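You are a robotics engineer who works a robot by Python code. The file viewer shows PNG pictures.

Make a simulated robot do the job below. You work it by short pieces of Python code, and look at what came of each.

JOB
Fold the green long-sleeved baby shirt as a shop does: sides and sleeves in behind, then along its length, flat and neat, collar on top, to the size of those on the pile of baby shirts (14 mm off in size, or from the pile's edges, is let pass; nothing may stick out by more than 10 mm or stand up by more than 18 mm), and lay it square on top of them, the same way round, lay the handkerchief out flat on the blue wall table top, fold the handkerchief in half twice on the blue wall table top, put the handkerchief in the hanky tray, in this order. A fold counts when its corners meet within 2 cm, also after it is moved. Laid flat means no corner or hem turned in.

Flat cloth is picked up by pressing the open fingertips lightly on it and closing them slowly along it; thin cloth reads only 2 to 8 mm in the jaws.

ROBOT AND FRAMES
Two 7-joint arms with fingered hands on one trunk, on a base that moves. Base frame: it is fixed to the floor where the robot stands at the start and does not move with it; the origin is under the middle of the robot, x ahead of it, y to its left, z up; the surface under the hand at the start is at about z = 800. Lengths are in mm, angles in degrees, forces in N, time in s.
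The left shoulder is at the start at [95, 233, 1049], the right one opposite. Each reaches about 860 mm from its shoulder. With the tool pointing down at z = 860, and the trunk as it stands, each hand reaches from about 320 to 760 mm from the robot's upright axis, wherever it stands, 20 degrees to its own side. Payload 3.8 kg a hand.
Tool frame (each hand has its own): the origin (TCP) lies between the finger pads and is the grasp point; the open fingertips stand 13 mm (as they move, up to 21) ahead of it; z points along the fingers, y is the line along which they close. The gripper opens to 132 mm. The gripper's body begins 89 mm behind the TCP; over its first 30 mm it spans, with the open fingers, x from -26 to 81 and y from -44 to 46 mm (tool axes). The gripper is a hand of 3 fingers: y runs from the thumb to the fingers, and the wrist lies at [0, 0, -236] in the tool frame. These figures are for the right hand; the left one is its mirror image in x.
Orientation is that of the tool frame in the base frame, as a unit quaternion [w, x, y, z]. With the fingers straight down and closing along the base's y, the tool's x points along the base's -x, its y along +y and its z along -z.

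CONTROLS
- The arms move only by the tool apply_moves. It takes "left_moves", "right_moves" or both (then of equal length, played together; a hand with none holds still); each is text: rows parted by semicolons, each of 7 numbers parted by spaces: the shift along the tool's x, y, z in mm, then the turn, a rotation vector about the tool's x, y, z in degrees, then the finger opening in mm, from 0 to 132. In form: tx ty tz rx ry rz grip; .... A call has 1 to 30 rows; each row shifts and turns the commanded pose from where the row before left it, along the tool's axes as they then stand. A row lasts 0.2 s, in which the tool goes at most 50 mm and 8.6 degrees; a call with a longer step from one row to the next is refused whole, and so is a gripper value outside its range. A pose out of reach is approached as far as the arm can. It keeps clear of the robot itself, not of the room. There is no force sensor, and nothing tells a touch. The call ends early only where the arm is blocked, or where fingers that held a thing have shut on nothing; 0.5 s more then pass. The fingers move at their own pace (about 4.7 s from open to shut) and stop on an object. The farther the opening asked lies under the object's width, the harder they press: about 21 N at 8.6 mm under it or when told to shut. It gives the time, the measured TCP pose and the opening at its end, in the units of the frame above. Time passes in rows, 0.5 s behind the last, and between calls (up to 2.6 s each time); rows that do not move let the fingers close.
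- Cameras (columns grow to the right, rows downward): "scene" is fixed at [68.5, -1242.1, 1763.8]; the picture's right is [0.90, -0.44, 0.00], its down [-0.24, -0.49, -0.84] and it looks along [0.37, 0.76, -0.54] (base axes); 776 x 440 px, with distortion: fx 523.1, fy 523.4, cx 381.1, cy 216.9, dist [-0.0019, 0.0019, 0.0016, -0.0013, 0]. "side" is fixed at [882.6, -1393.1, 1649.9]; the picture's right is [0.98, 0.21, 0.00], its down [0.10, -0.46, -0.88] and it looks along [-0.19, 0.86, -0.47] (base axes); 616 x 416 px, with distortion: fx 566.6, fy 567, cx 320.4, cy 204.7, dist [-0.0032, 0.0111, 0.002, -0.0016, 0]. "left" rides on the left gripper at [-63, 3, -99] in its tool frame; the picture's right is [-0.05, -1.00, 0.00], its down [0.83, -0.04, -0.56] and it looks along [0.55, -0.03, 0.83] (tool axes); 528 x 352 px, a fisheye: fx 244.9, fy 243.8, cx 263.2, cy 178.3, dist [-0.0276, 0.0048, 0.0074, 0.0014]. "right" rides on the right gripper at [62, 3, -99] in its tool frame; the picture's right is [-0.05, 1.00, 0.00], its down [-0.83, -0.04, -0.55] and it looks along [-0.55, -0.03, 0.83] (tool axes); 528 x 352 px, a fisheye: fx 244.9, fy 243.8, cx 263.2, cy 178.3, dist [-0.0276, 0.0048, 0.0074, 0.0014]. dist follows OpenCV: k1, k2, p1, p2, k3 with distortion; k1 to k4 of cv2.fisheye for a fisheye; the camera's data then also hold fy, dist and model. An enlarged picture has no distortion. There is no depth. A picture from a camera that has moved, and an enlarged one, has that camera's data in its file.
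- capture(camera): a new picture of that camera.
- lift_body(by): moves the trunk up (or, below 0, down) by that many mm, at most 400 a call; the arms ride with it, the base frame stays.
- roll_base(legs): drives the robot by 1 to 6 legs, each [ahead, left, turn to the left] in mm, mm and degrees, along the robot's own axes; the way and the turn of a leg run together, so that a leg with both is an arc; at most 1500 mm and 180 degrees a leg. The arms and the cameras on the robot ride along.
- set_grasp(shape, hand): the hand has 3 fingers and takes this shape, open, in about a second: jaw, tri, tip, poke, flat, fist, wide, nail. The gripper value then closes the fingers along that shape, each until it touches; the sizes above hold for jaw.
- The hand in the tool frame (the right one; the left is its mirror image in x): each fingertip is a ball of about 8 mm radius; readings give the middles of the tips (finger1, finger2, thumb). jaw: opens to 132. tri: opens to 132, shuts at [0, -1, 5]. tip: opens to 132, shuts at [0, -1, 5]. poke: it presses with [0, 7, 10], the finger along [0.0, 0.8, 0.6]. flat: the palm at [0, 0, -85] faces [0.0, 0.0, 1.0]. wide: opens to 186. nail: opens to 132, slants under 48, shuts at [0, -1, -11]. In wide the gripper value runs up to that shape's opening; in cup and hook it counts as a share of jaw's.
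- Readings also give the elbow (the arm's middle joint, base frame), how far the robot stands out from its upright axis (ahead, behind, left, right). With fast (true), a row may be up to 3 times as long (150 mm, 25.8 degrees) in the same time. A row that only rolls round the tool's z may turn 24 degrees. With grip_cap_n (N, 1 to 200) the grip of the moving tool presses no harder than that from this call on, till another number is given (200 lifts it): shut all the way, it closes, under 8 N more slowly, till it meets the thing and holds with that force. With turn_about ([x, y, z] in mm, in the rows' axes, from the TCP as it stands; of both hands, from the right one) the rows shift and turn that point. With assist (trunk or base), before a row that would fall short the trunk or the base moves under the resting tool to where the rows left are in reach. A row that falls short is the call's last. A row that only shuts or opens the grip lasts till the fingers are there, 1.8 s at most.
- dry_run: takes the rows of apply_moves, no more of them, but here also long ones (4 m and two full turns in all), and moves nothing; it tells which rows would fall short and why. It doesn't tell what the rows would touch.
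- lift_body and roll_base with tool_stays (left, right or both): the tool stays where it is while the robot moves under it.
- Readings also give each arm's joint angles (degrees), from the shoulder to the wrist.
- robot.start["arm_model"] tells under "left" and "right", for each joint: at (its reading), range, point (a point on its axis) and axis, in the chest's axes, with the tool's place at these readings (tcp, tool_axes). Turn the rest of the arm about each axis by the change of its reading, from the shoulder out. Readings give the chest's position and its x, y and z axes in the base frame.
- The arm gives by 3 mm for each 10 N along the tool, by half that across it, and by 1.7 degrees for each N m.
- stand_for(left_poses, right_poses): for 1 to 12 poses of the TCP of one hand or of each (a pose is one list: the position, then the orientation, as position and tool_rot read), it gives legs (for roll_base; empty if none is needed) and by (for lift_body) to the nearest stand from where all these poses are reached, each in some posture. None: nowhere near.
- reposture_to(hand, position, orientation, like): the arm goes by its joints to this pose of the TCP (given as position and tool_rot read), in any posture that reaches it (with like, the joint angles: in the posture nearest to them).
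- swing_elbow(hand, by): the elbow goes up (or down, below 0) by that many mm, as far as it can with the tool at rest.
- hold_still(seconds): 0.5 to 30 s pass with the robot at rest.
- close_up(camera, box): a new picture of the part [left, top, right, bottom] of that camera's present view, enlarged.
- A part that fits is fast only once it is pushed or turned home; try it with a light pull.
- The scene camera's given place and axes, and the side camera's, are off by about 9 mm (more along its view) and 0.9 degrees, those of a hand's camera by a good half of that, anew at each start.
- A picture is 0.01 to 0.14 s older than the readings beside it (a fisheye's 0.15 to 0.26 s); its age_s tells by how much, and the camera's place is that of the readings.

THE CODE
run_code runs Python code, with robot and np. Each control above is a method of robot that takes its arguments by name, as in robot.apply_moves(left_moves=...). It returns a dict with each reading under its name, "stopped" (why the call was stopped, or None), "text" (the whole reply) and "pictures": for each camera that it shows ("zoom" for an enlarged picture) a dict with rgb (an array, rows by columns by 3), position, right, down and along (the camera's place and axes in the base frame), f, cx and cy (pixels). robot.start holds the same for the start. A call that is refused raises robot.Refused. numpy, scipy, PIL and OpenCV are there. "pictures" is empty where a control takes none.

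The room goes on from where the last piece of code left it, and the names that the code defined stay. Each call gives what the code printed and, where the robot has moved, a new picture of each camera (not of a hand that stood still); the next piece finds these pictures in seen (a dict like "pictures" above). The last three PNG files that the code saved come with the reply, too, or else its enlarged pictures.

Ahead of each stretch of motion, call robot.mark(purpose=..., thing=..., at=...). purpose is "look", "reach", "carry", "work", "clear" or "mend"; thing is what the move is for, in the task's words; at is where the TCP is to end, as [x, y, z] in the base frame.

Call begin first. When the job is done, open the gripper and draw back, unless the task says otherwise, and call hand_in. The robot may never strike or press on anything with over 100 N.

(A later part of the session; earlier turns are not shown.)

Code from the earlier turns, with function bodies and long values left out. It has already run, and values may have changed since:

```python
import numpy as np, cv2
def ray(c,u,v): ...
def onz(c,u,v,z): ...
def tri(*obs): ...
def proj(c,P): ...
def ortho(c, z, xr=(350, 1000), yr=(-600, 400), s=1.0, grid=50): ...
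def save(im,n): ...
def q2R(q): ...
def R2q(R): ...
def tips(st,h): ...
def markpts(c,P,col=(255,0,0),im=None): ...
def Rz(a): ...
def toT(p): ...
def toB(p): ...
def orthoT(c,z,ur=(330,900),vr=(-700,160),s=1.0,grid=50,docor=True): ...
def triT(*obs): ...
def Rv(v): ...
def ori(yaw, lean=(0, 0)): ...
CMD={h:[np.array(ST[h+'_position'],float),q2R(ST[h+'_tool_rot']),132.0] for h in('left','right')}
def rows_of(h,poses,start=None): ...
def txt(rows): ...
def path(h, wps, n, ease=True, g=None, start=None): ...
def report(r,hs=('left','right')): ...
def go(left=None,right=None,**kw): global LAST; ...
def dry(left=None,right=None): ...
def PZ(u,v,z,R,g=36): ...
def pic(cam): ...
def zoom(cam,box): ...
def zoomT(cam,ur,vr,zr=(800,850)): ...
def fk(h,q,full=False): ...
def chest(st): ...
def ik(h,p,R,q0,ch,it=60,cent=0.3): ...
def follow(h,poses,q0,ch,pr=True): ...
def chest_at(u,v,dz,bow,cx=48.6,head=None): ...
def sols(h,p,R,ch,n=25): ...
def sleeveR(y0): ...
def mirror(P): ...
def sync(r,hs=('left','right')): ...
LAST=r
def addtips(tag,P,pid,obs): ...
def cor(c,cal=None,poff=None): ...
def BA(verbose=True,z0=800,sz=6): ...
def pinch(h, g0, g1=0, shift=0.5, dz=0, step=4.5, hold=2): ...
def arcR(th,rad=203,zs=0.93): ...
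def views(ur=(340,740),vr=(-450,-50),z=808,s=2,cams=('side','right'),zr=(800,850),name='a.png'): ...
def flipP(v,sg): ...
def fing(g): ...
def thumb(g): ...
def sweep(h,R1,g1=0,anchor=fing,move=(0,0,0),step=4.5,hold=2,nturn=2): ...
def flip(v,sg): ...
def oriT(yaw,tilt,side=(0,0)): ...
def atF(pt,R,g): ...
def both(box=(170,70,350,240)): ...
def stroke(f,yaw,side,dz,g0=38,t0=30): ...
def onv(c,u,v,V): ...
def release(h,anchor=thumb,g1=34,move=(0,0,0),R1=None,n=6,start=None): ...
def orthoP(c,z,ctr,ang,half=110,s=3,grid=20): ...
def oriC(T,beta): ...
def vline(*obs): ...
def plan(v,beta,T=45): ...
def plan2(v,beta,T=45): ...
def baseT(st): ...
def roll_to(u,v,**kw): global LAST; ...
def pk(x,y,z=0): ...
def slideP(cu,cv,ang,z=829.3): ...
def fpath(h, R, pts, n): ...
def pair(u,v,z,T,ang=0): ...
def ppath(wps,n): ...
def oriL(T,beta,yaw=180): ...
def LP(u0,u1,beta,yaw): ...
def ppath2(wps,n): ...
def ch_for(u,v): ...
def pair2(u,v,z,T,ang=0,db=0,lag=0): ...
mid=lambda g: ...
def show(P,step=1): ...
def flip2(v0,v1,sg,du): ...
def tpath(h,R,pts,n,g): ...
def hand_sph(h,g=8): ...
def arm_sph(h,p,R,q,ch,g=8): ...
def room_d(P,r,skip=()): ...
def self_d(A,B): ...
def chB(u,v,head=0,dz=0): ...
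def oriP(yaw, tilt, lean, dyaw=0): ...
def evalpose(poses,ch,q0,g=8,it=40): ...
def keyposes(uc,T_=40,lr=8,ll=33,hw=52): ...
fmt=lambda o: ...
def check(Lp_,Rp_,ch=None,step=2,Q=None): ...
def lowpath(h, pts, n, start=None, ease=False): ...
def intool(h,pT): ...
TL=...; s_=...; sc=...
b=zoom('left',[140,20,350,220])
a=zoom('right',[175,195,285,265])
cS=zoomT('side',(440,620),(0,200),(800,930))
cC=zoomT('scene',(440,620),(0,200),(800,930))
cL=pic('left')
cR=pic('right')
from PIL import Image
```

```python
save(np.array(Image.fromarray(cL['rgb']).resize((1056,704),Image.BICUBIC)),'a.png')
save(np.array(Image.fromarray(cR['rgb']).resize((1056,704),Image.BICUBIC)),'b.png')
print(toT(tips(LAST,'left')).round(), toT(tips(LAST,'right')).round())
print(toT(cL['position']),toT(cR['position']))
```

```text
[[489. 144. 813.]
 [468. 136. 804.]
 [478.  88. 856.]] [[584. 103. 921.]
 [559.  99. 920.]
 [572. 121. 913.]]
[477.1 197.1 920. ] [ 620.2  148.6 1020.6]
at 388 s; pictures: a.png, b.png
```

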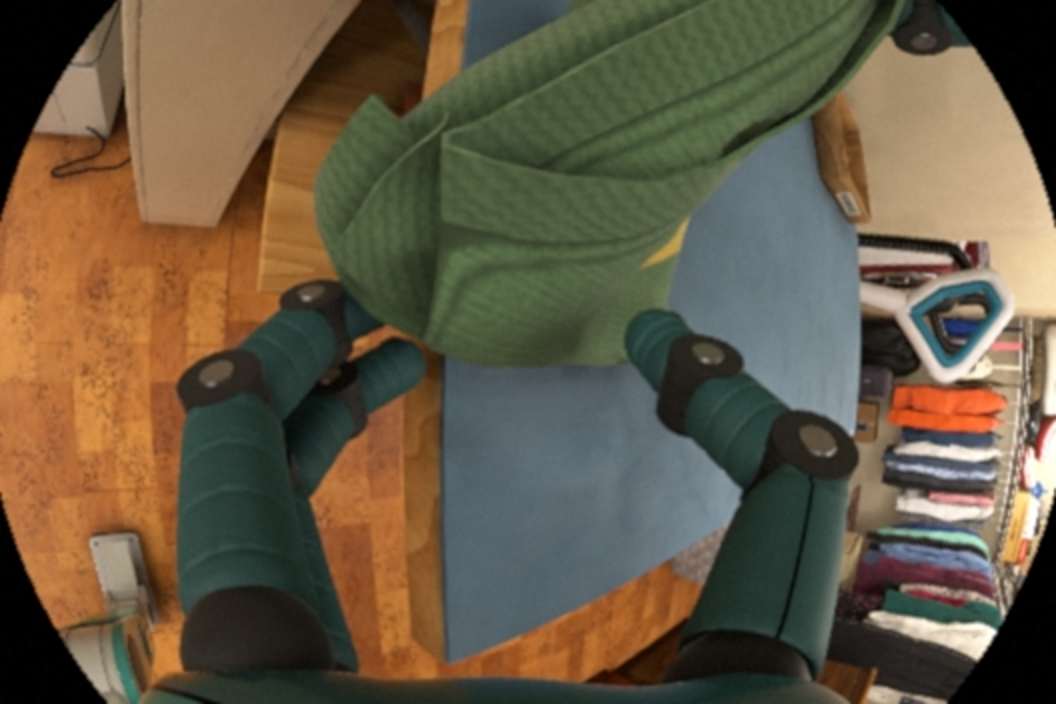

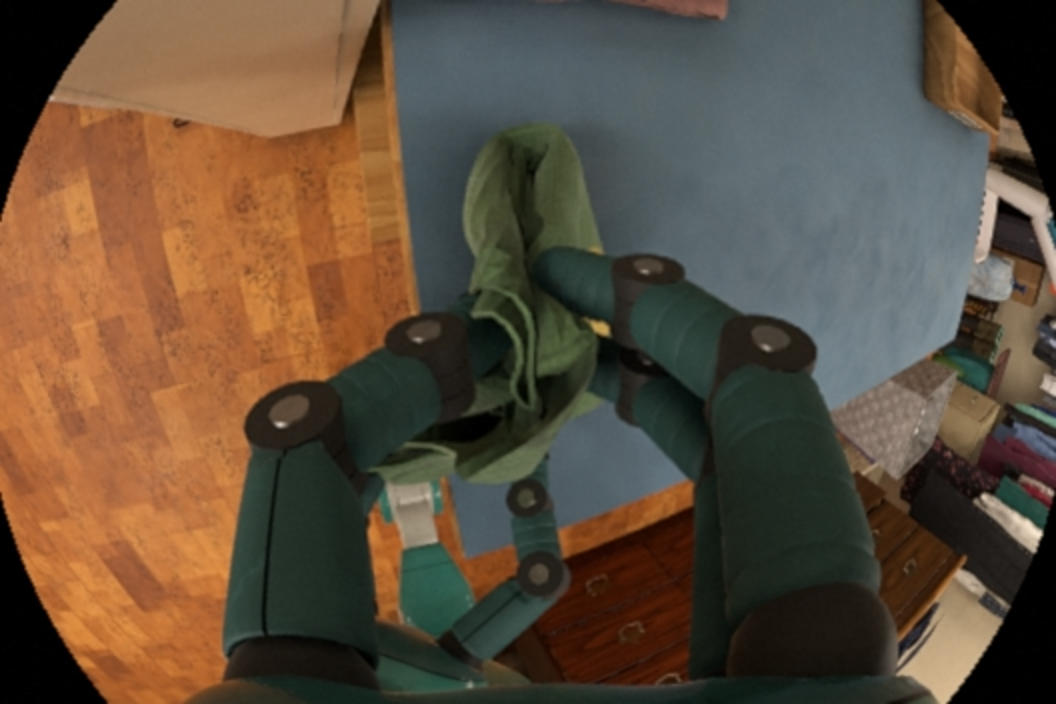

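```python
print(LAST['left_joint angles'],LAST['right_joint angles'])
print([ (j['range']) for j in robot.start['arm_model']['left']['joints']] if 'joints' in robot.start['arm_model']['left'] else robot.start['arm_model']['left'].keys())
for tilt,lean in [(50,32),(58,32),(65,32),(58,22),(58,40)]:
    Lp=lowpath('left',[(490,133,822,50,tilt,lean)],8)
    print(tilt,lean); r=robot.dry_run(left_moves=txt(rows_of('left',Lp))); print(r['text'][:300])
    check(Lp,[tuple(CMD['right'])],step=8)
```

```text
[115.7, 42.2, -87.1, 128.2, -148.4, 64.5, 52.6] [147.2, 45.7, -106.8, 90.4, -75.7, 90.7, -24.8]
dict_keys(['at', 'range', 'point', 'axis', 'slides', 'tcp', 'tool_axes'])
50 32
every row is in reach
left fingertips at the last pose, as now bent (base frame): [[465.0, 229.0, 824.0], [447.0, 215.0, 816.0], [464.0, 178.0, 875.0]]
7 {'left': (0.0, 10, 'table', 11), 'right': (0.0, 22, 'casing', 37), 'self': 53} [107, 45, -80, 129, -154, 61, 51] [145, 46, -103, 91, -78, 93, -24]
7 {'left': (0.0, 10, 'table', 11), 'right': (0.0, 21, 'casing', 37), 'self': 53} [104, 44, -76, 129, -154, 62, 47] [144, 47, -101, 91, -79, 94, -24]
58 32
every row is in reach
left fingertips at the last pose, as now bent (base frame): [[465.0, 229.0, 824.0], [447.0, 215.0, 817.0], [462.0, 185.0, 881.0]]
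7 {'left': (0.0, 2, 'table', 12), 'right': (0.0, 22, 'casing', 37), 'self': 61} [96, 47, -73, 130, -162, 57, 50] [145, 46, -103, 91, -78, 93, -24]
7 {'left': (0.0, 4, 'table', 12), 'right': (0.0, 21, 'casing', 37), 'self': 61} [89, 44, -66, 130, -160, 59, 42] [144, 47, -101, 91, -79, 94, -24]
65 32
every row is in reach
left fingertips at the last pose, as now bent (base frame): [[465.0, 229.0, 823.0], [447.0, 214.0, 817.0], [461.0, 193.0, 885.0]]
7 {'left': (5.5, 0, 'table', 12), 'right': (0.0, 22, 'casing', 37), 'self': 70} [79, 43, -59, 131, -164, 54, 39] [145, 46, -103, 91, -78, 93, -24]
7 {'left': (0.0, 2, 'table', 12), 'right': (0.0, 21, 'casing', 37), 'self': 70} [71, 38, -50, 130, -162, 57, 27] [144, 47, -101, 91, -79, 94, -24]
58 22
every row is in reach
left fingertips at the last pose, as now bent (base frame): [[466.0, 228.0, 823.0], [446.0, 216.0, 818.0], [462.0, 186.0, 881.0]]
7 {'left': (0.0, 17, 'table', 13), 'right': (0.0, 22, 'casing', 37), 'self': 43} [100, 52, -74, 126, -147, 41, 42] [145, 46, -103, 91, -78, 93, -24]
7 {'left': (0.0, 18, 'table', 13), 'right': (0.0, 21, 'casing', 37), 'self': 43} [94, 50, -68, 126, -145, 45, 35] [144, 47, -101, 91, -79, 94, -24]
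58 40
every row is in reach
left fingertips at the last pose, as now bent (base frame): [[464.0, 230.0, 824.0], [448.0, 214.0, 816.0], [462.0, 185.0, 881.0]]
7 {'left': (50.2, 0, 'table', 10), 'right': (0.0, 22, 'casing', 37), 'self': 72} [97, 42, -77, 132, -164, 69, 56] [145, 46, -103, 91, -78, 93, -24]
7 {'left': (47.3, 0, 'table', 10), 'right': (0.0, 21, 'casing', 37), 'self': 72} [91, 40, -71, 132, -164, 70, 49] [144, 47, -101, 91, -79, 94, -24]
at 388 s; pictures: scene, side
```

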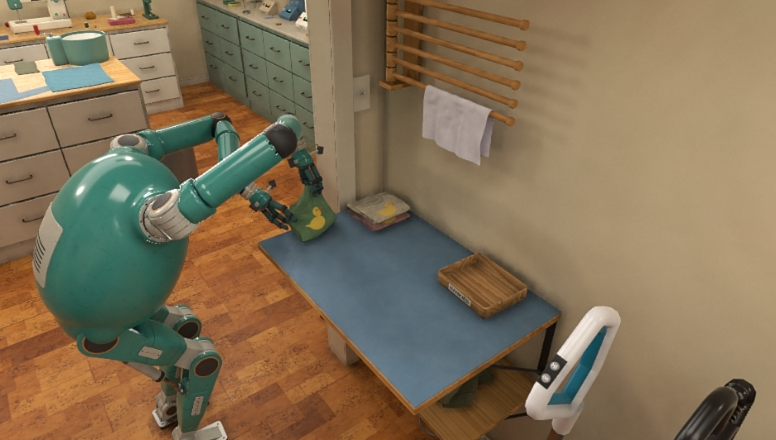

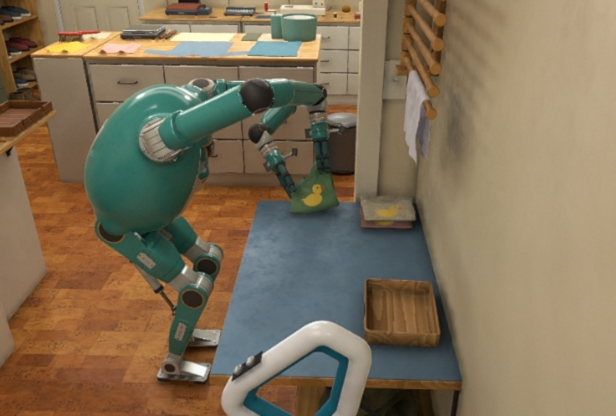

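```python
robot.mark(purpose='reach',thing='green baby shirt',at=[float(x) for x in toB([492,112,872])])
Lp=lowpath('left',[(491,134,812,54,48,30),(492,133,830,52,55,29),(492,128,852,48,58,28)],11)
for p,R,g in Lp[::2]+[Lp[-1]]:
    print(toT(p+R@np.array([12,g/2+8.3,5])).round(),toT(p+R@np.array([-12,g/2+8.3,5])).round(),toT(p+R@thumb(g)).round())
r=dry(left=Lp); check(Lp,[tuple(CMD['right'])],step=4)
if 'every row' in r['text']:
    go(left=Lp); TL['left']=(58,28)
    cS=zoomT('side',(440,620),(0,200),(800,930)); cC=zoomT('scene',(440,620),(0,200),(800,930)); cL=pic('left')
    save(cS['rgb'],'a.png'); save(cC['rgb'],'b.png'); save(np.array(Image.fromarray(cL['rgb']).resize((1056,704),Image.BICUBIC)),'c.png')
```

```text
[475. 133. 804.] [496. 141. 813.] [485.  87. 859.]
[481. 129. 809.] [502. 138. 817.] [491.  87. 867.]
[481. 129. 819.] [502. 138. 826.] [491.  92. 879.]
[481. 128. 830.] [503. 137. 836.] [492.  94. 890.]
[481. 126. 839.] [503. 136. 846.] [492.  95. 899.]
[481. 123. 849.] [503. 133. 855.] [492.  94. 908.]
[481. 123. 849.] [503. 133. 855.] [492.  94. 908.]
every row is in reach
left fingertips at the last pose, as now bent (base frame): [[468.0, 224.0, 852.0], [449.0, 211.0, 846.0], [465.0, 181.0, 910.0]]
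3 {'left': (0.0, 12, 'table', 8), 'right': (0.0, 22, 'casing', 37), 'self': 47} [106, 46, -79, 128, -152, 57, 48] [145, 46, -103, 91, -78, 93, -24]
7 {'left': (0.0, 12, 'table', 26), 'right': (0.0, 21, 'casing', 37), 'self': 48} [98, 48, -70, 129, -152, 55, 44] [144, 47, -101, 91, -79, 94, -24]
10 {'left': (0.0, 15, 'table', 39), 'right': (0.0, 20, 'casing', 37), 'self': 46} [94, 47, -64, 129, -149, 56, 39] [143, 47, -101, 91, -79, 95, -24]
t 390.7
left T [488.3 115.5 881.6] err [-1.3  0.8 -0.1] rot err 0.0 w 48.2 tips [[-12.1, 33.1, 4.9], [11.8, 32.6, 4.9], [-0.3, -33.3, 3.8]] tipz [854.2 848.7 908.1] q [109.7, 51.2, -80.9, 129.7, -155.3, 48.5, 56.8]
at 391 s; pictures: scene, left, side, a.png, b.png, c.png
```

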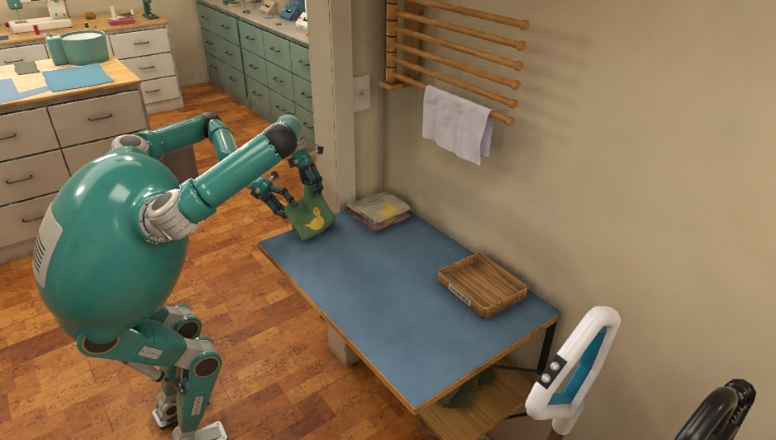

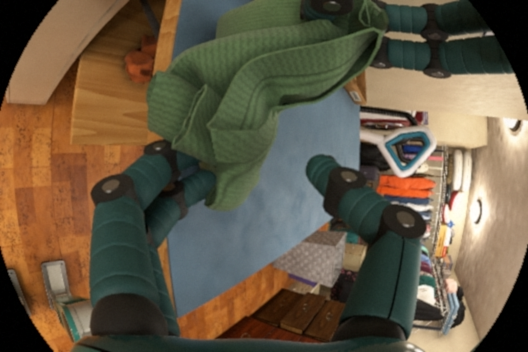

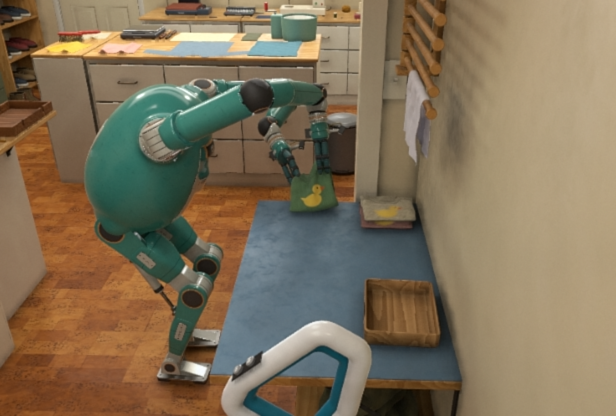

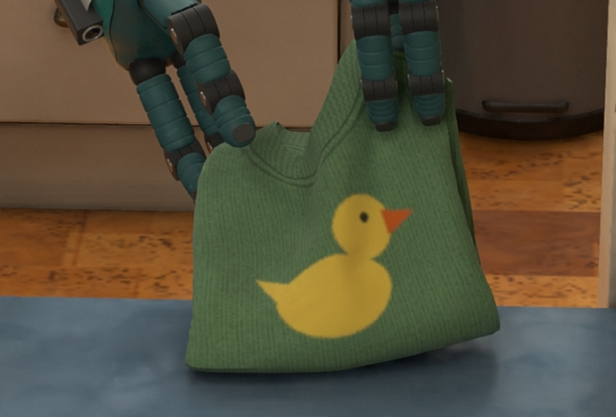

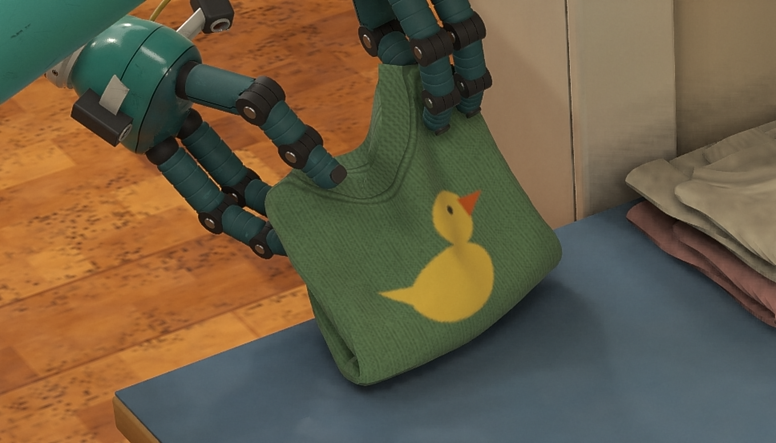

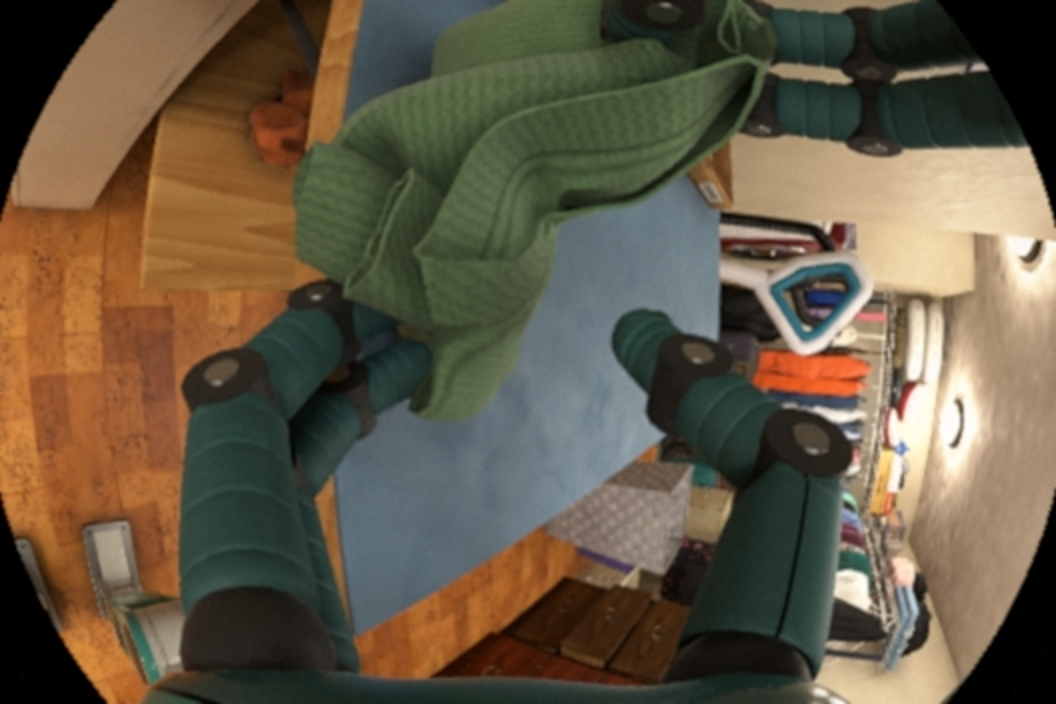

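```python
zL=zoom('left',[130,50,340,220]); save(zL['rgb'],'c.png'); print(zL['rgb'].shape)
cS2=zoomT('side',(460,540),(90,170),(840,910)); cC2=zoomT('scene',(460,540),(90,170),(840,910))
save(cS2['rgb'],'a.png'); save(cC2['rgb'],'b.png')
tp=tips(LAST,'left')
for c in (cS2,cC2,zL): print(proj(cor(c),tp).round())
print(toT(tp).round())
```

```text
(528, 528, 3)
[[325. 287.]
 [235. 324.]
 [267. 151.]]
[[399. 286.]
 [348. 344.]
 [417. 187.]]
[[208. 314.]
 [219. 396.]
 [475. 370.]]
[[501. 134. 854.]
 [480. 124. 849.]
 [490.  95. 908.]]
at 394 s; pictures: c.png, a.png, b.png
```

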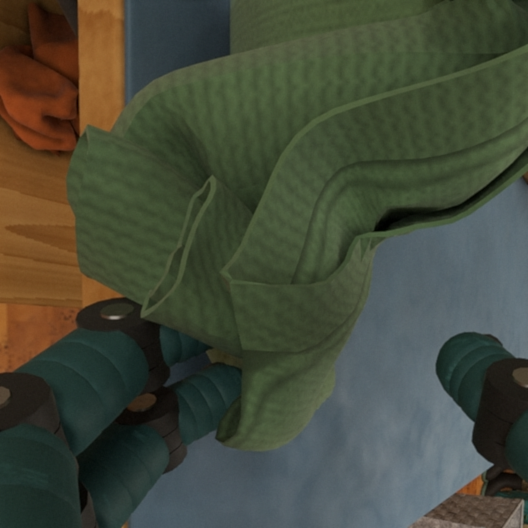

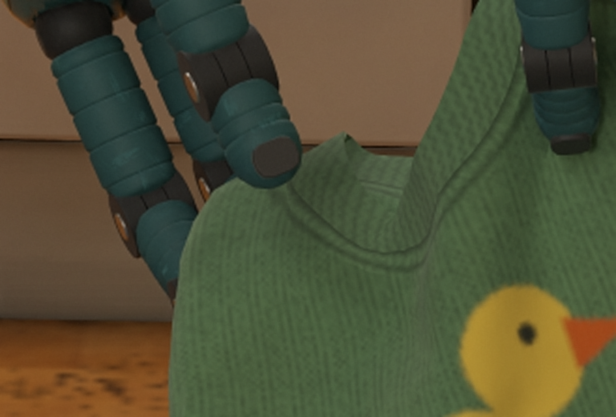

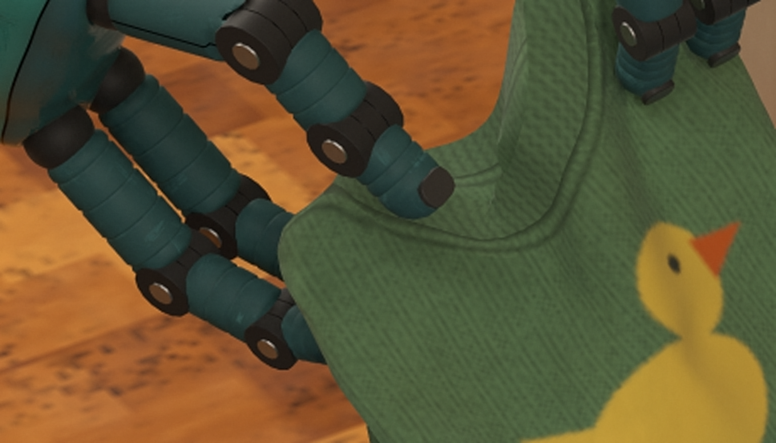

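```python
ct=triT((zL,224,272),(cS2,346,136)); print('collar tip',ct)
sc=triT((zL,243,352),(cS2,205,205),(cC2,288,225)); print('shoulder',sc)
seam=triT((zL,237,328),(cS2,245,175),(cC2,335,180)); print('seam',seam)
for n_,p in(('ct',ct[0]),('sc',sc[0]),('seam',seam[0])): print(n_,np.round(intool('left',p),1))
# rays of hem features in tool frame
c=cor(zL)
for nm,(x,y) in dict(hemcorner=(82,272),flap=(88,127),cuff1=(143,315),cuff2=(213,178)).items():
    for z in (850,860,870):
        p=toT(onz(c,x,y,z)); print(nm,z,p.round(),np.round(intool('left',p)))
```

```text
collar tip (array([506.3, 158.6, 883.6]), [0.9, 0.9])
shoulder (array([480.8, 144.5, 873.8]), [12.6, 9.3, 4.9])
seam (array([490.9, 149.2, 879.6]), [7.3, 9.9, 3.8])
ct [-33.5  21.2 -24.8]
sc [ -2.9  22.  -21.6]
seam [-15.2  19.6 -23.1]
hemcorner 850 [508. 163. 850.] [-28.  52. -12.]
hemcorner 860 [507. 169. 860.] [-32.  46. -21.]
hemcorner 870 [505. 175. 870.] [-36.  41. -31.]
flap 850 [535. 161. 850.] [-52.  51.   2.]
flap 860 [531. 168. 860.] [-53.  46.  -9.]
flap 870 [527. 174. 870.] [-55.  41. -20.]
cuff1 850 [500. 149. 850.] [-16.  44.  -5.]
cuff1 860 [500. 156. 860.] [-21.  40. -15.]
cuff1 870 [500. 164. 870.] [-26.  36. -26.]
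cuff2 850 [535. 129. 850.] [-38.  34.  26.]
cuff2 860 [531. 139. 860.] [-41.  31.  12.]
cuff2 870 [527. 148. 870.] [-44.  27.  -1.]
at 394 s; pictures: none, as the robot has not moved
```

```python
robot.mark(purpose='reach',thing='green baby shirt',at=[float(x) for x in toB([492,122,864])])
p0,R0,g0=CMD['left']; a=p0+R0@fing(g0); Lp=[]
n=11
for k in range(1,n+1):
    g=max(0,g0-4.6*k); R=R0@Rz(np.radians(-9*min(1,k/5))); Lp.append((a+np.array([0,0,3*k/n])-R@fing(max(g,8)),R,g))
Lp+= [Lp[-1]]
r=dry(left=Lp)
if 'every row' in r['text']:
    go(left=Lp,grip_cap_n=12)
    cS=zoomT('side',(440,620),(0,200),(800,930)); cC=zoomT('scene',(440,620),(0,200),(800,930)); zL=zoom('left',[130,30,380,240])
    save(cS['rgb'],'a.png'); save(cC['rgb'],'b.png'); save(zL['rgb'],'c.png')
```

```text
every row is in reach
left fingertips at the last pose, as now bent (base frame): [[464.0, 233.0, 838.0], [446.0, 217.0, 836.0], [469.0, 198.0, 894.0]]
t 396.8
left T [491.  126.2 867.2] err [-0.3  0.1 -0.9] rot err 0.3 w 7.4 tips [[-11.8, 11.5, 4.7], [12.4, 8.9, 3.6], [-0.1, -10.6, 2.7]] tipz [856.3 856.3 875.3] q [105.3, 52.5, -79.3, 130.0, -156.6, 47.5, 62.9]
at 397 s; pictures: scene, left, side, a.png, b.png, c.png
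```

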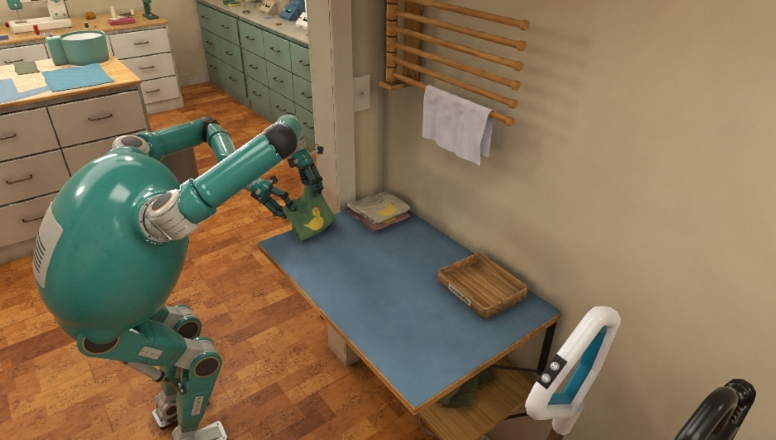

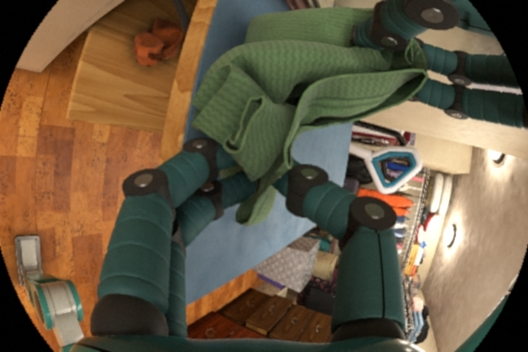

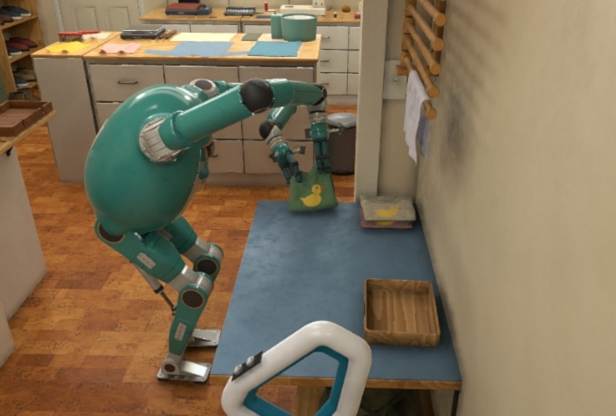

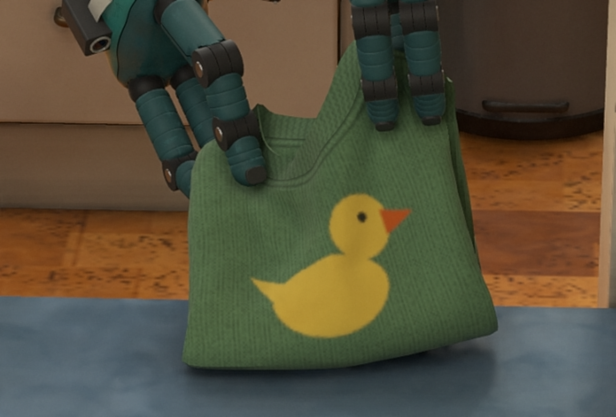

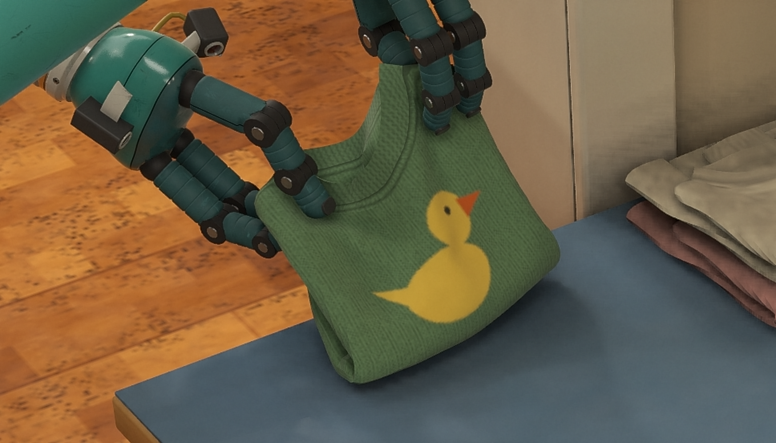

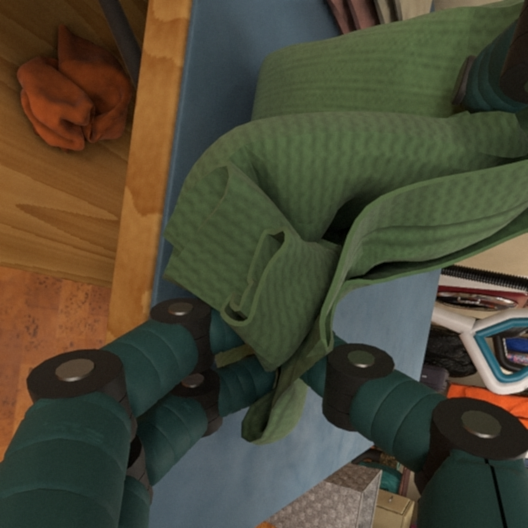

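```python
# left: un-roll and rise a little
Lp=path('left',[((487,124,888),oriP(0,50,30))],10,g=0)
for tilt,lean in [(35,8),(45,8),(55,8),(45,18),(55,18)]:
    Rp=lowpath('right',[(584,150,845,0,20,8),(578,136,808,54,tilt,lean)],20)
    print(tilt,lean); r=robot.dry_run(right_moves=txt(rows_of('right',Rp))); print(r['text'][:200])
    check(Lp,Rp,step=20)
```

```text
35 8
every row is in reach
right fingertips at the last pose, as now bent (base frame): [[562.0, 207.0, 835.0], [539.0, 199.0, 834.0], [547.0, 221.0, 823.0]]
19 {'left': (0.0, 14, 'table', 49), 'right': (0.0, 22, 'table', 11), 'self': 1} [114, 50, -79, 130, -145, 57, 50] [138, 34, -111, 85, -84, 93, -20]
19 {'left': (0.0, 14, 'table', 49), 'right': (0.0, 21, 'table', 11), 'self': 1} [111, 49, -76, 130, -145, 59, 47] [138, 35, -110, 85, -85, 94, -20]
45 8
every row is in reach
right fingertips at the last pose, as now bent (base frame): [[561.0, 213.0, 841.0], [538.0, 204.0, 841.0], [546.0, 224.0, 826.0]]
19 {'left': (0.0, 14, 'table', 49), 'right': (0.0, 17, 'table', 11), 'self': 2} [114, 50, -79, 130, -145, 57, 50] [139, 26, -116, 79, -83, 98, -21]
19 {'left': (0.0, 14, 'table', 49), 'right': (0.0, 17, 'table', 11), 'self': 2} [111, 49, -76, 130, -145, 59, 47] [139, 26, -116, 79, -83, 98, -21]
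55 8
every row is in reach
right fingertips at the last pose, as now bent (base frame): [[560.0, 219.0, 846.0], [537.0, 210.0, 846.0], [546.0, 227.0, 829.0]]
19 {'left': (0.0, 14, 'table', 49), 'right': (0.0, 12, 'table', 11), 'self': -2} [114, 50, -79, 130, -145, 57, 50] [139, 18, -121, 72, -82, 103, -24]
19 {'left': (0.0, 14, 'table', 49), 'right': (0.0, 12, 'table', 11), 'self': -2} [111, 49, -76, 130, -145, 59, 47] [140, 18, -122, 72, -81, 103, -24]
45 18
every row is in reach
right fingertips at the last pose, as now bent (base frame): [[560.0, 214.0, 842.0], [539.0, 202.0, 839.0], [546.0, 224.0, 826.0]]
19 {'left': (0.0, 14, 'table', 49), 'right': (0.0, 20, 'table', 11), 'self': -27} [114, 50, -79, 130, -145, 57, 50] [141, 29, -116, 90, -91, 95, -14]
19 {'left': (0.0, 14, 'table', 49), 'right': (0.0, 19, 'table', 11), 'self': -27} [111, 49, -76, 130, -145, 59, 47] [140, 29, -115, 90, -92, 96, -14]
55 18
right hand would fall short: row 19, 20 (row 19: the arm would meet the other arm; short by 4.0 mm and 4.0 degrees; the last pose is in reach with the trunk moved by -50.0 mm; with assist the robot lo
19 {'left': (0.0, 14, 'table', 49), 'right': (0.0, 15, 'table', 11), 'self': -11} [114, 50, -79, 130, -145, 57, 50] [141, 21, -121, 84, -89, 100, -17]
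19 {'left': (0.0, 14, 'table', 49), 'right': (0.0, 15, 'table', 11), 'self': -11} [111, 49, -76, 130, -145, 59, 47] [141, 21, -121, 84, -89, 100, -17]
at 397 s; pictures: scene, side
```

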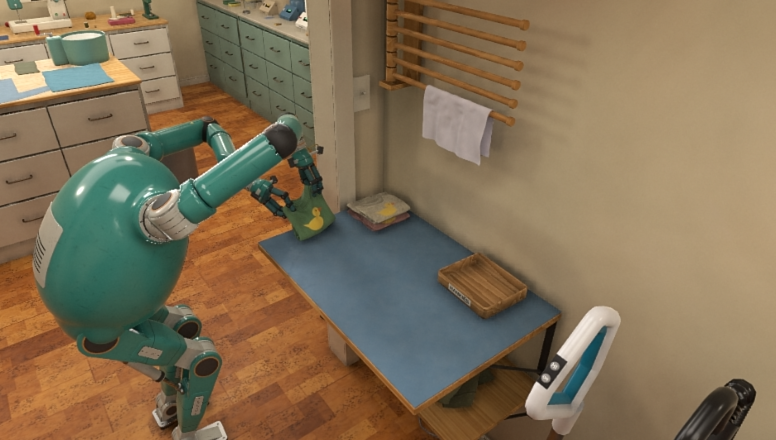

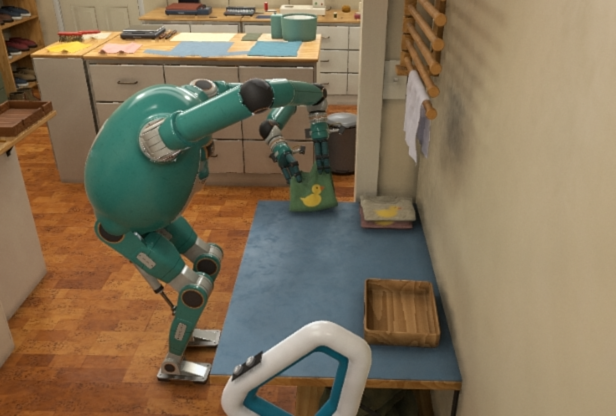

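```python
ch=chest(LAST); Q0={'left':LAST['left_joint angles'],'right':LAST['right_joint angles']}
def ev(lp,lt,ll,rth,rt,rl,g):
    RR=oriP(180,rt,rl); pr=toT(toB(rth)-RR@thumb(g))
    o,Q=evalpose({'left':(np.array(lp,float),oriP(0,lt,ll)),'right':(pr,RR)},ch,Q0,g=g,it=60)
    return o
for lt,ll in [(58,30),(45,36),(35,40),(25,42),(15,45)]:
    for rt,rl in [(40,0),(50,0),(50,5)]:
        print(lt,ll,rt,rl,fmt(ev((488,126,872),lt,ll,(586,136,808),rt,rl,50)),'|',fmt(ev((488,115,900),lt,ll,(586,122,885),rt,rl,40))['self'])
```

```text
58 30 40 0 {'left': (0.0, 11, 'table', 32), 'right': (0.0, 16, 'casing', 7), 'self': 36} | 49
58 30 50 0 {'left': (0.0, 11, 'table', 32), 'right': (0.0, 11, 'casing', 7), 'self': 33} | 40
58 30 50 5 {'left': (0.0, 11, 'table', 32), 'right': (0.0, 13, 'table', 11), 'self': 18} | 28
45 36 40 0 {'left': (0.0, 13, 'table', 38), 'right': (0.0, 16, 'casing', 7), 'self': 43} | 50
45 36 50 0 {'left': (0.0, 13, 'table', 38), 'right': (0.0, 11, 'casing', 7), 'self': 26} | 47
45 36 50 5 {'left': (0.0, 13, 'table', 38), 'right': (0.0, 13, 'table', 11), 'self': 22} | 35
35 40 40 0 {'left': (0.0, 16, 'table', 43), 'right': (0.0, 16, 'casing', 7), 'self': 39} | 55
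35 40 50 0 {'left': (0.0, 16, 'table', 43), 'right': (0.0, 11, 'casing', 7), 'self': 22} | 51
35 40 50 5 {'left': (0.0, 16, 'table', 43), 'right': (0.0, 13, 'table', 11), 'self': 17} | 44
25 42 40 0 {'left': (0.0, 20, 'table', 49), 'right': (0.0, 16, 'casing', 7), 'self': 32} | 60
25 42 50 0 {'left': (0.0, 20, 'table', 49), 'right': (0.0, 11, 'casing', 7), 'self': 16} | 46
25 42 50 5 {'left': (0.0, 20, 'table', 49), 'right': (0.0, 13, 'table', 11), 'self': 16} | 44
15 45 40 0 {'left': (0.0, 24, 'table', 55), 'right': (0.0, 16, 'casing', 7), 'self': 31} | 58
15 45 50 0 {'left': (0.0, 24, 'table', 55), 'right': (0.0, 11, 'casing', 7), 'self': 19} | 33
15 45 50 5 {'left': (0.0, 24, 'table', 55), 'right': (0.0, 13, 'table', 11), 'self': 17} | 42
at 397 s; pictures: none, as the robot has not moved
```

```python
robot.mark(purpose='reach',thing='green baby shirt',at=[float(x) for x in toB([580,140,855])])
Lp=path('left',[((481,137,872),oriP(0,45,35))],11,g=0)
Rp=path('right',[(toT(toB([578,160,846])-oriP(180,20,2)@thumb(8)),oriP(180,20,2))],11,g=0)
Rp2=lowpath('right',[(578,161,845,38,16,2)],8,start=(Rp[-1],(20,2)))
RR=Rp+Rp2; LL=Lp+[Lp[-1]]*len(Rp2)
r=dry(left=LL,right=RR); check(LL,RR,step=4)
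```

```text
every row is in reach
left fingertips at the last pose, as now bent (base frame): [[457.0, 235.0, 866.0], [439.0, 221.0, 858.0], [450.0, 215.0, 877.0]]
right fingertips at the last pose, as now bent (base frame): [[557.0, 232.0, 855.0], [534.0, 225.0, 855.0], [542.0, 249.0, 850.0]]
3 {'left': (0.0, 12, 'table', 45), 'right': (0.0, 23, 'casing', 31), 'self': 56} [103, 50, -75, 131, -152, 56, 54] [143, 44, -103, 88, -77, 92, -24]
7 {'left': (0.0, 11, 'table', 48), 'right': (0.0, 24, 'casing', 22), 'self': 46} [107, 47, -75, 133, -149, 66, 49] [139, 40, -102, 83, -77, 91, -24]
11 {'left': (0.0, 11, 'table', 49), 'right': (0.0, 24, 'casing', 19), 'self': 45} [109, 46, -76, 133, -148, 70, 47] [137, 38, -102, 81, -77, 91, -25]
15 {'left': (0.0, 11, 'table', 47), 'right': (0.0, 25, 'casing', 19), 'self': 50} [108, 46, -75, 133, -148, 71, 47] [136, 41, -101, 83, -77, 90, -25]
18 {'left': (0.0, 11, 'table', 45), 'right': (0.0, 26, 'casing', 19), 'self': 54} [108, 46, -75, 133, -148, 71, 46] [136, 43, -100, 84, -77, 89, -25]
at 397 s; pictures: scene, side
```

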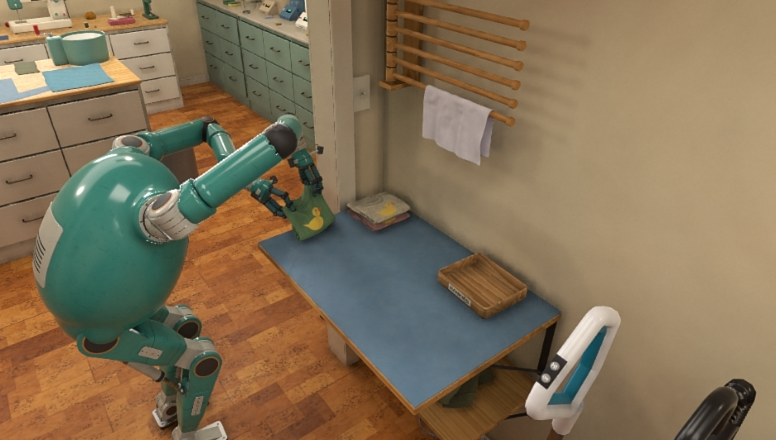

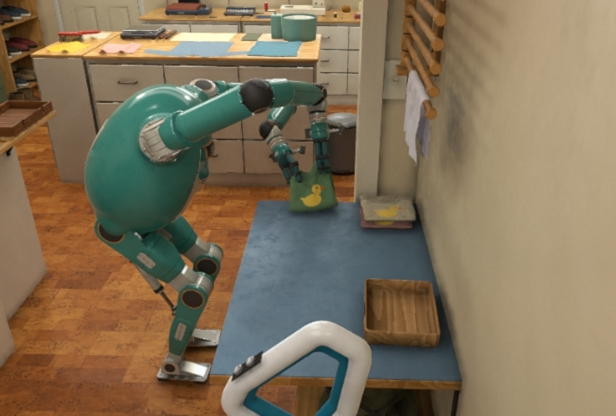

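```python
go(left=Lp,right=Rp); TL['left']=(45,35); TL['right']=(20,2)
cS=zoomT('side',(440,640),(0,200),(800,900)); cC=zoomT('scene',(440,640),(0,200),(800,900)); zR=zoom('right',[130,40,400,300])
save(cS['rgb'],'a.png'); save(cC['rgb'],'b.png'); save(zR['rgb'],'c.png')
```

```text
t 399.5
left T [480.3 137.1 870.9] err [-0.7  0.1 -1.1] rot err 0.2 w 6.0 tips [[-11.8, 11.5, 4.7], [12.4, 8.9, 3.6], [-0.1, -10.6, 2.7]] tipz [864.9 857.5 876.9] q [116.6, 47.3, -84.3, 133.4, -149.2, 66.4, 54.4]
right T [578.5 148.9 853.7] err [ 0.7 -0.3 -0.7] rot err 0.4 w 8.4 tips [[12.0, 8.6, 4.2], [-13.0, 11.8, 3.7], [-0.1, -11.2, 3.2]] tipz [853.2 853.8 846.8] q [140.0, 37.1, -107.4, 80.6, -73.2, 87.6, -25.4]
at 400 s; pictures: scene, right, left, side, a.png, b.png, c.png
```

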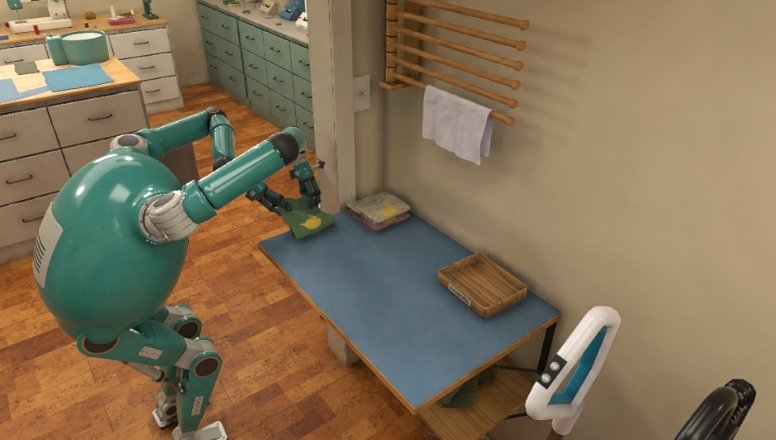

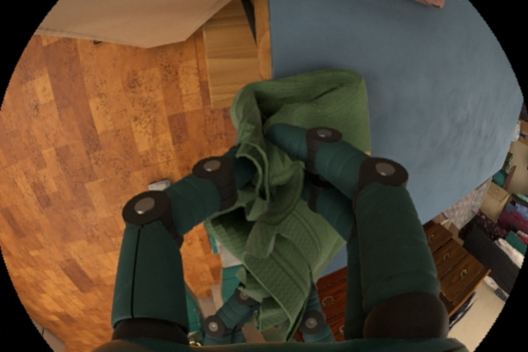

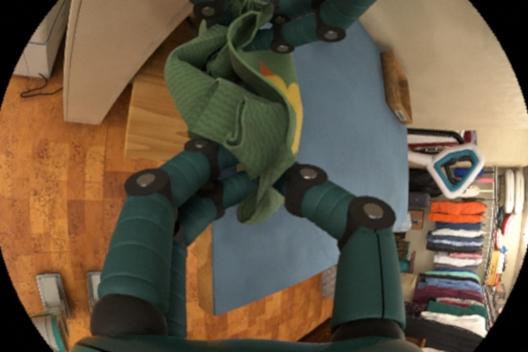

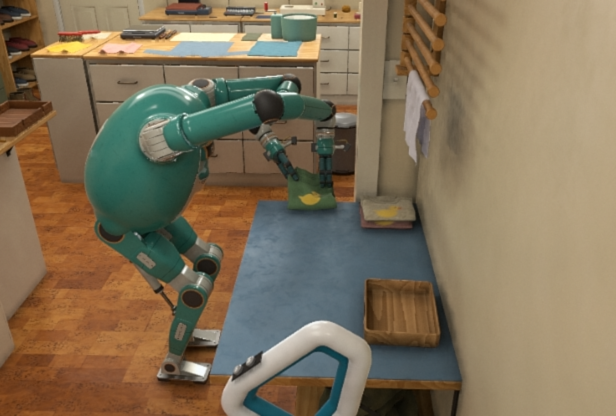

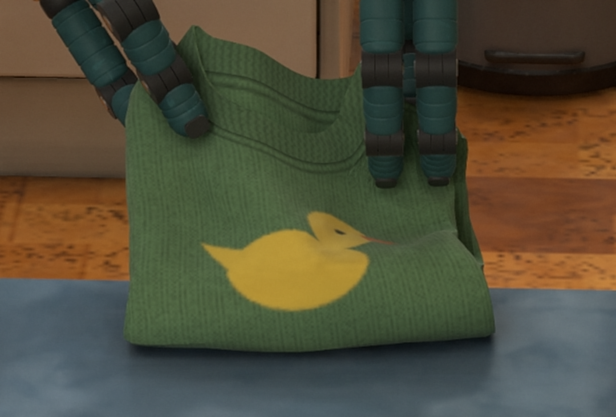

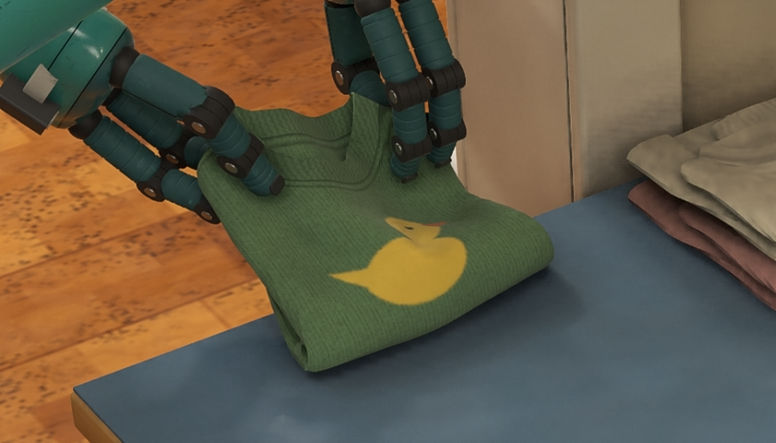

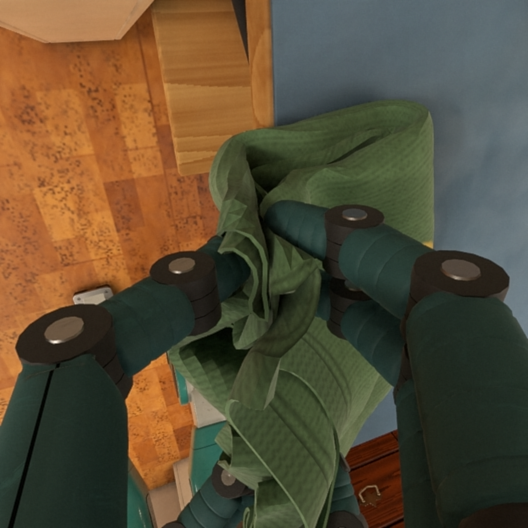

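```python
Rp=lowpath('right',[(578,165,843,26,20,2),(578,170,830,48,26,2),(578,168,806,62,34,2)],14)
for p,R,g in Rp[::2]+[Rp[-1]]: print(toT(p+R@fing(max(g,8))).round(),toT(p+R@thumb(max(g,8))).round())
r=robot.dry_run(right_moves=txt(rows_of('right',Rp))); print(r['text'][:100]); check([tuple(CMD['left'])],Rp,step=5)
```

```text
[578. 136. 854.] [578. 160. 846.]
[578. 133. 855.] [578. 162. 845.]
[578. 127. 857.] [578. 164. 844.]
[578. 121. 858.] [578. 166. 841.]
[578. 116. 858.] [578. 169. 837.]
[578. 110. 858.] [578. 170. 829.]
[578. 105. 853.] [578. 169. 815.]
[578. 102. 850.] [578. 168. 806.]
every row is in reach
right fingertips at the last pose, as now bent (base frame): [[557.0, 234.0, 8
4 {'left': (0.0, 11, 'table', 47), 'right': (0.0, 25, 'casing', 19), 'self': 45} [114, 47, -82, 133, -149, 67, 52] [138, 38, -105, 81, -75, 90, -25]
9 {'left': (0.0, 11, 'table', 45), 'right': (0.0, 22, 'casing', 19), 'self': 42} [113, 47, -80, 133, -149, 68, 51] [138, 35, -105, 79, -77, 93, -25]
13 {'left': (0.0, 11, 'table', 45), 'right': (0.0, 19, 'casing', 19), 'self': 36} [111, 47, -79, 133, -148, 69, 50] [137, 29, -110, 74, -78, 96, -24]
at 400 s; pictures: scene, side
```

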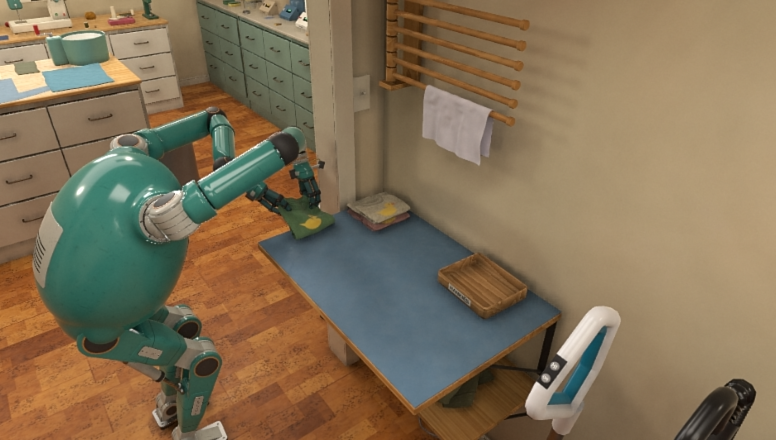

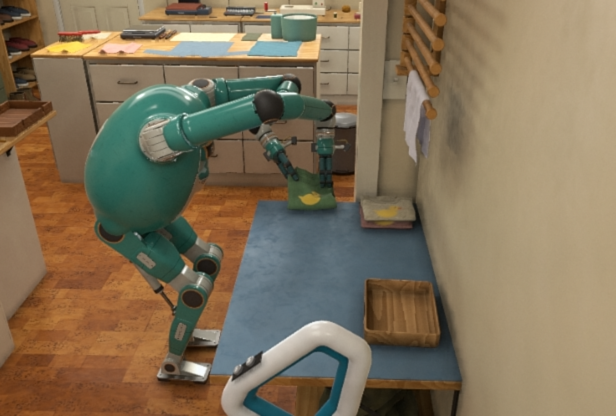

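```python
Rp=lowpath('right',[(578,165,843,26,20,2),(578,171,829,48,28,2),(578,169,806,62,40,2)],14)
go(right=Rp); TL['right']=(40,2)
cS=zoomT('side',(440,640),(0,200),(800,900)); cC=zoomT('scene',(440,640),(0,200),(800,900)); zR=zoom('right',[130,40,400,310])
save(cS['rgb'],'a.png'); save(cC['rgb'],'b.png'); save(zR['rgb'],'c.png')
```

```text
t 403.0
right T [579.  141.  834.9] err [ 1.1 -0.  -0. ] rot err 0.4 w 61.4 tips [[11.5, 39.7, 5.5], [-11.8, 39.2, 6.0], [-0.3, -39.6, 4.5]] tipz [856.7 855.3 805.9] q [138.1, 22.8, -114.2, 69.1, -76.5, 99.4, -25.6]
at 403 s; pictures: scene, right, side, a.png, b.png, c.png
```

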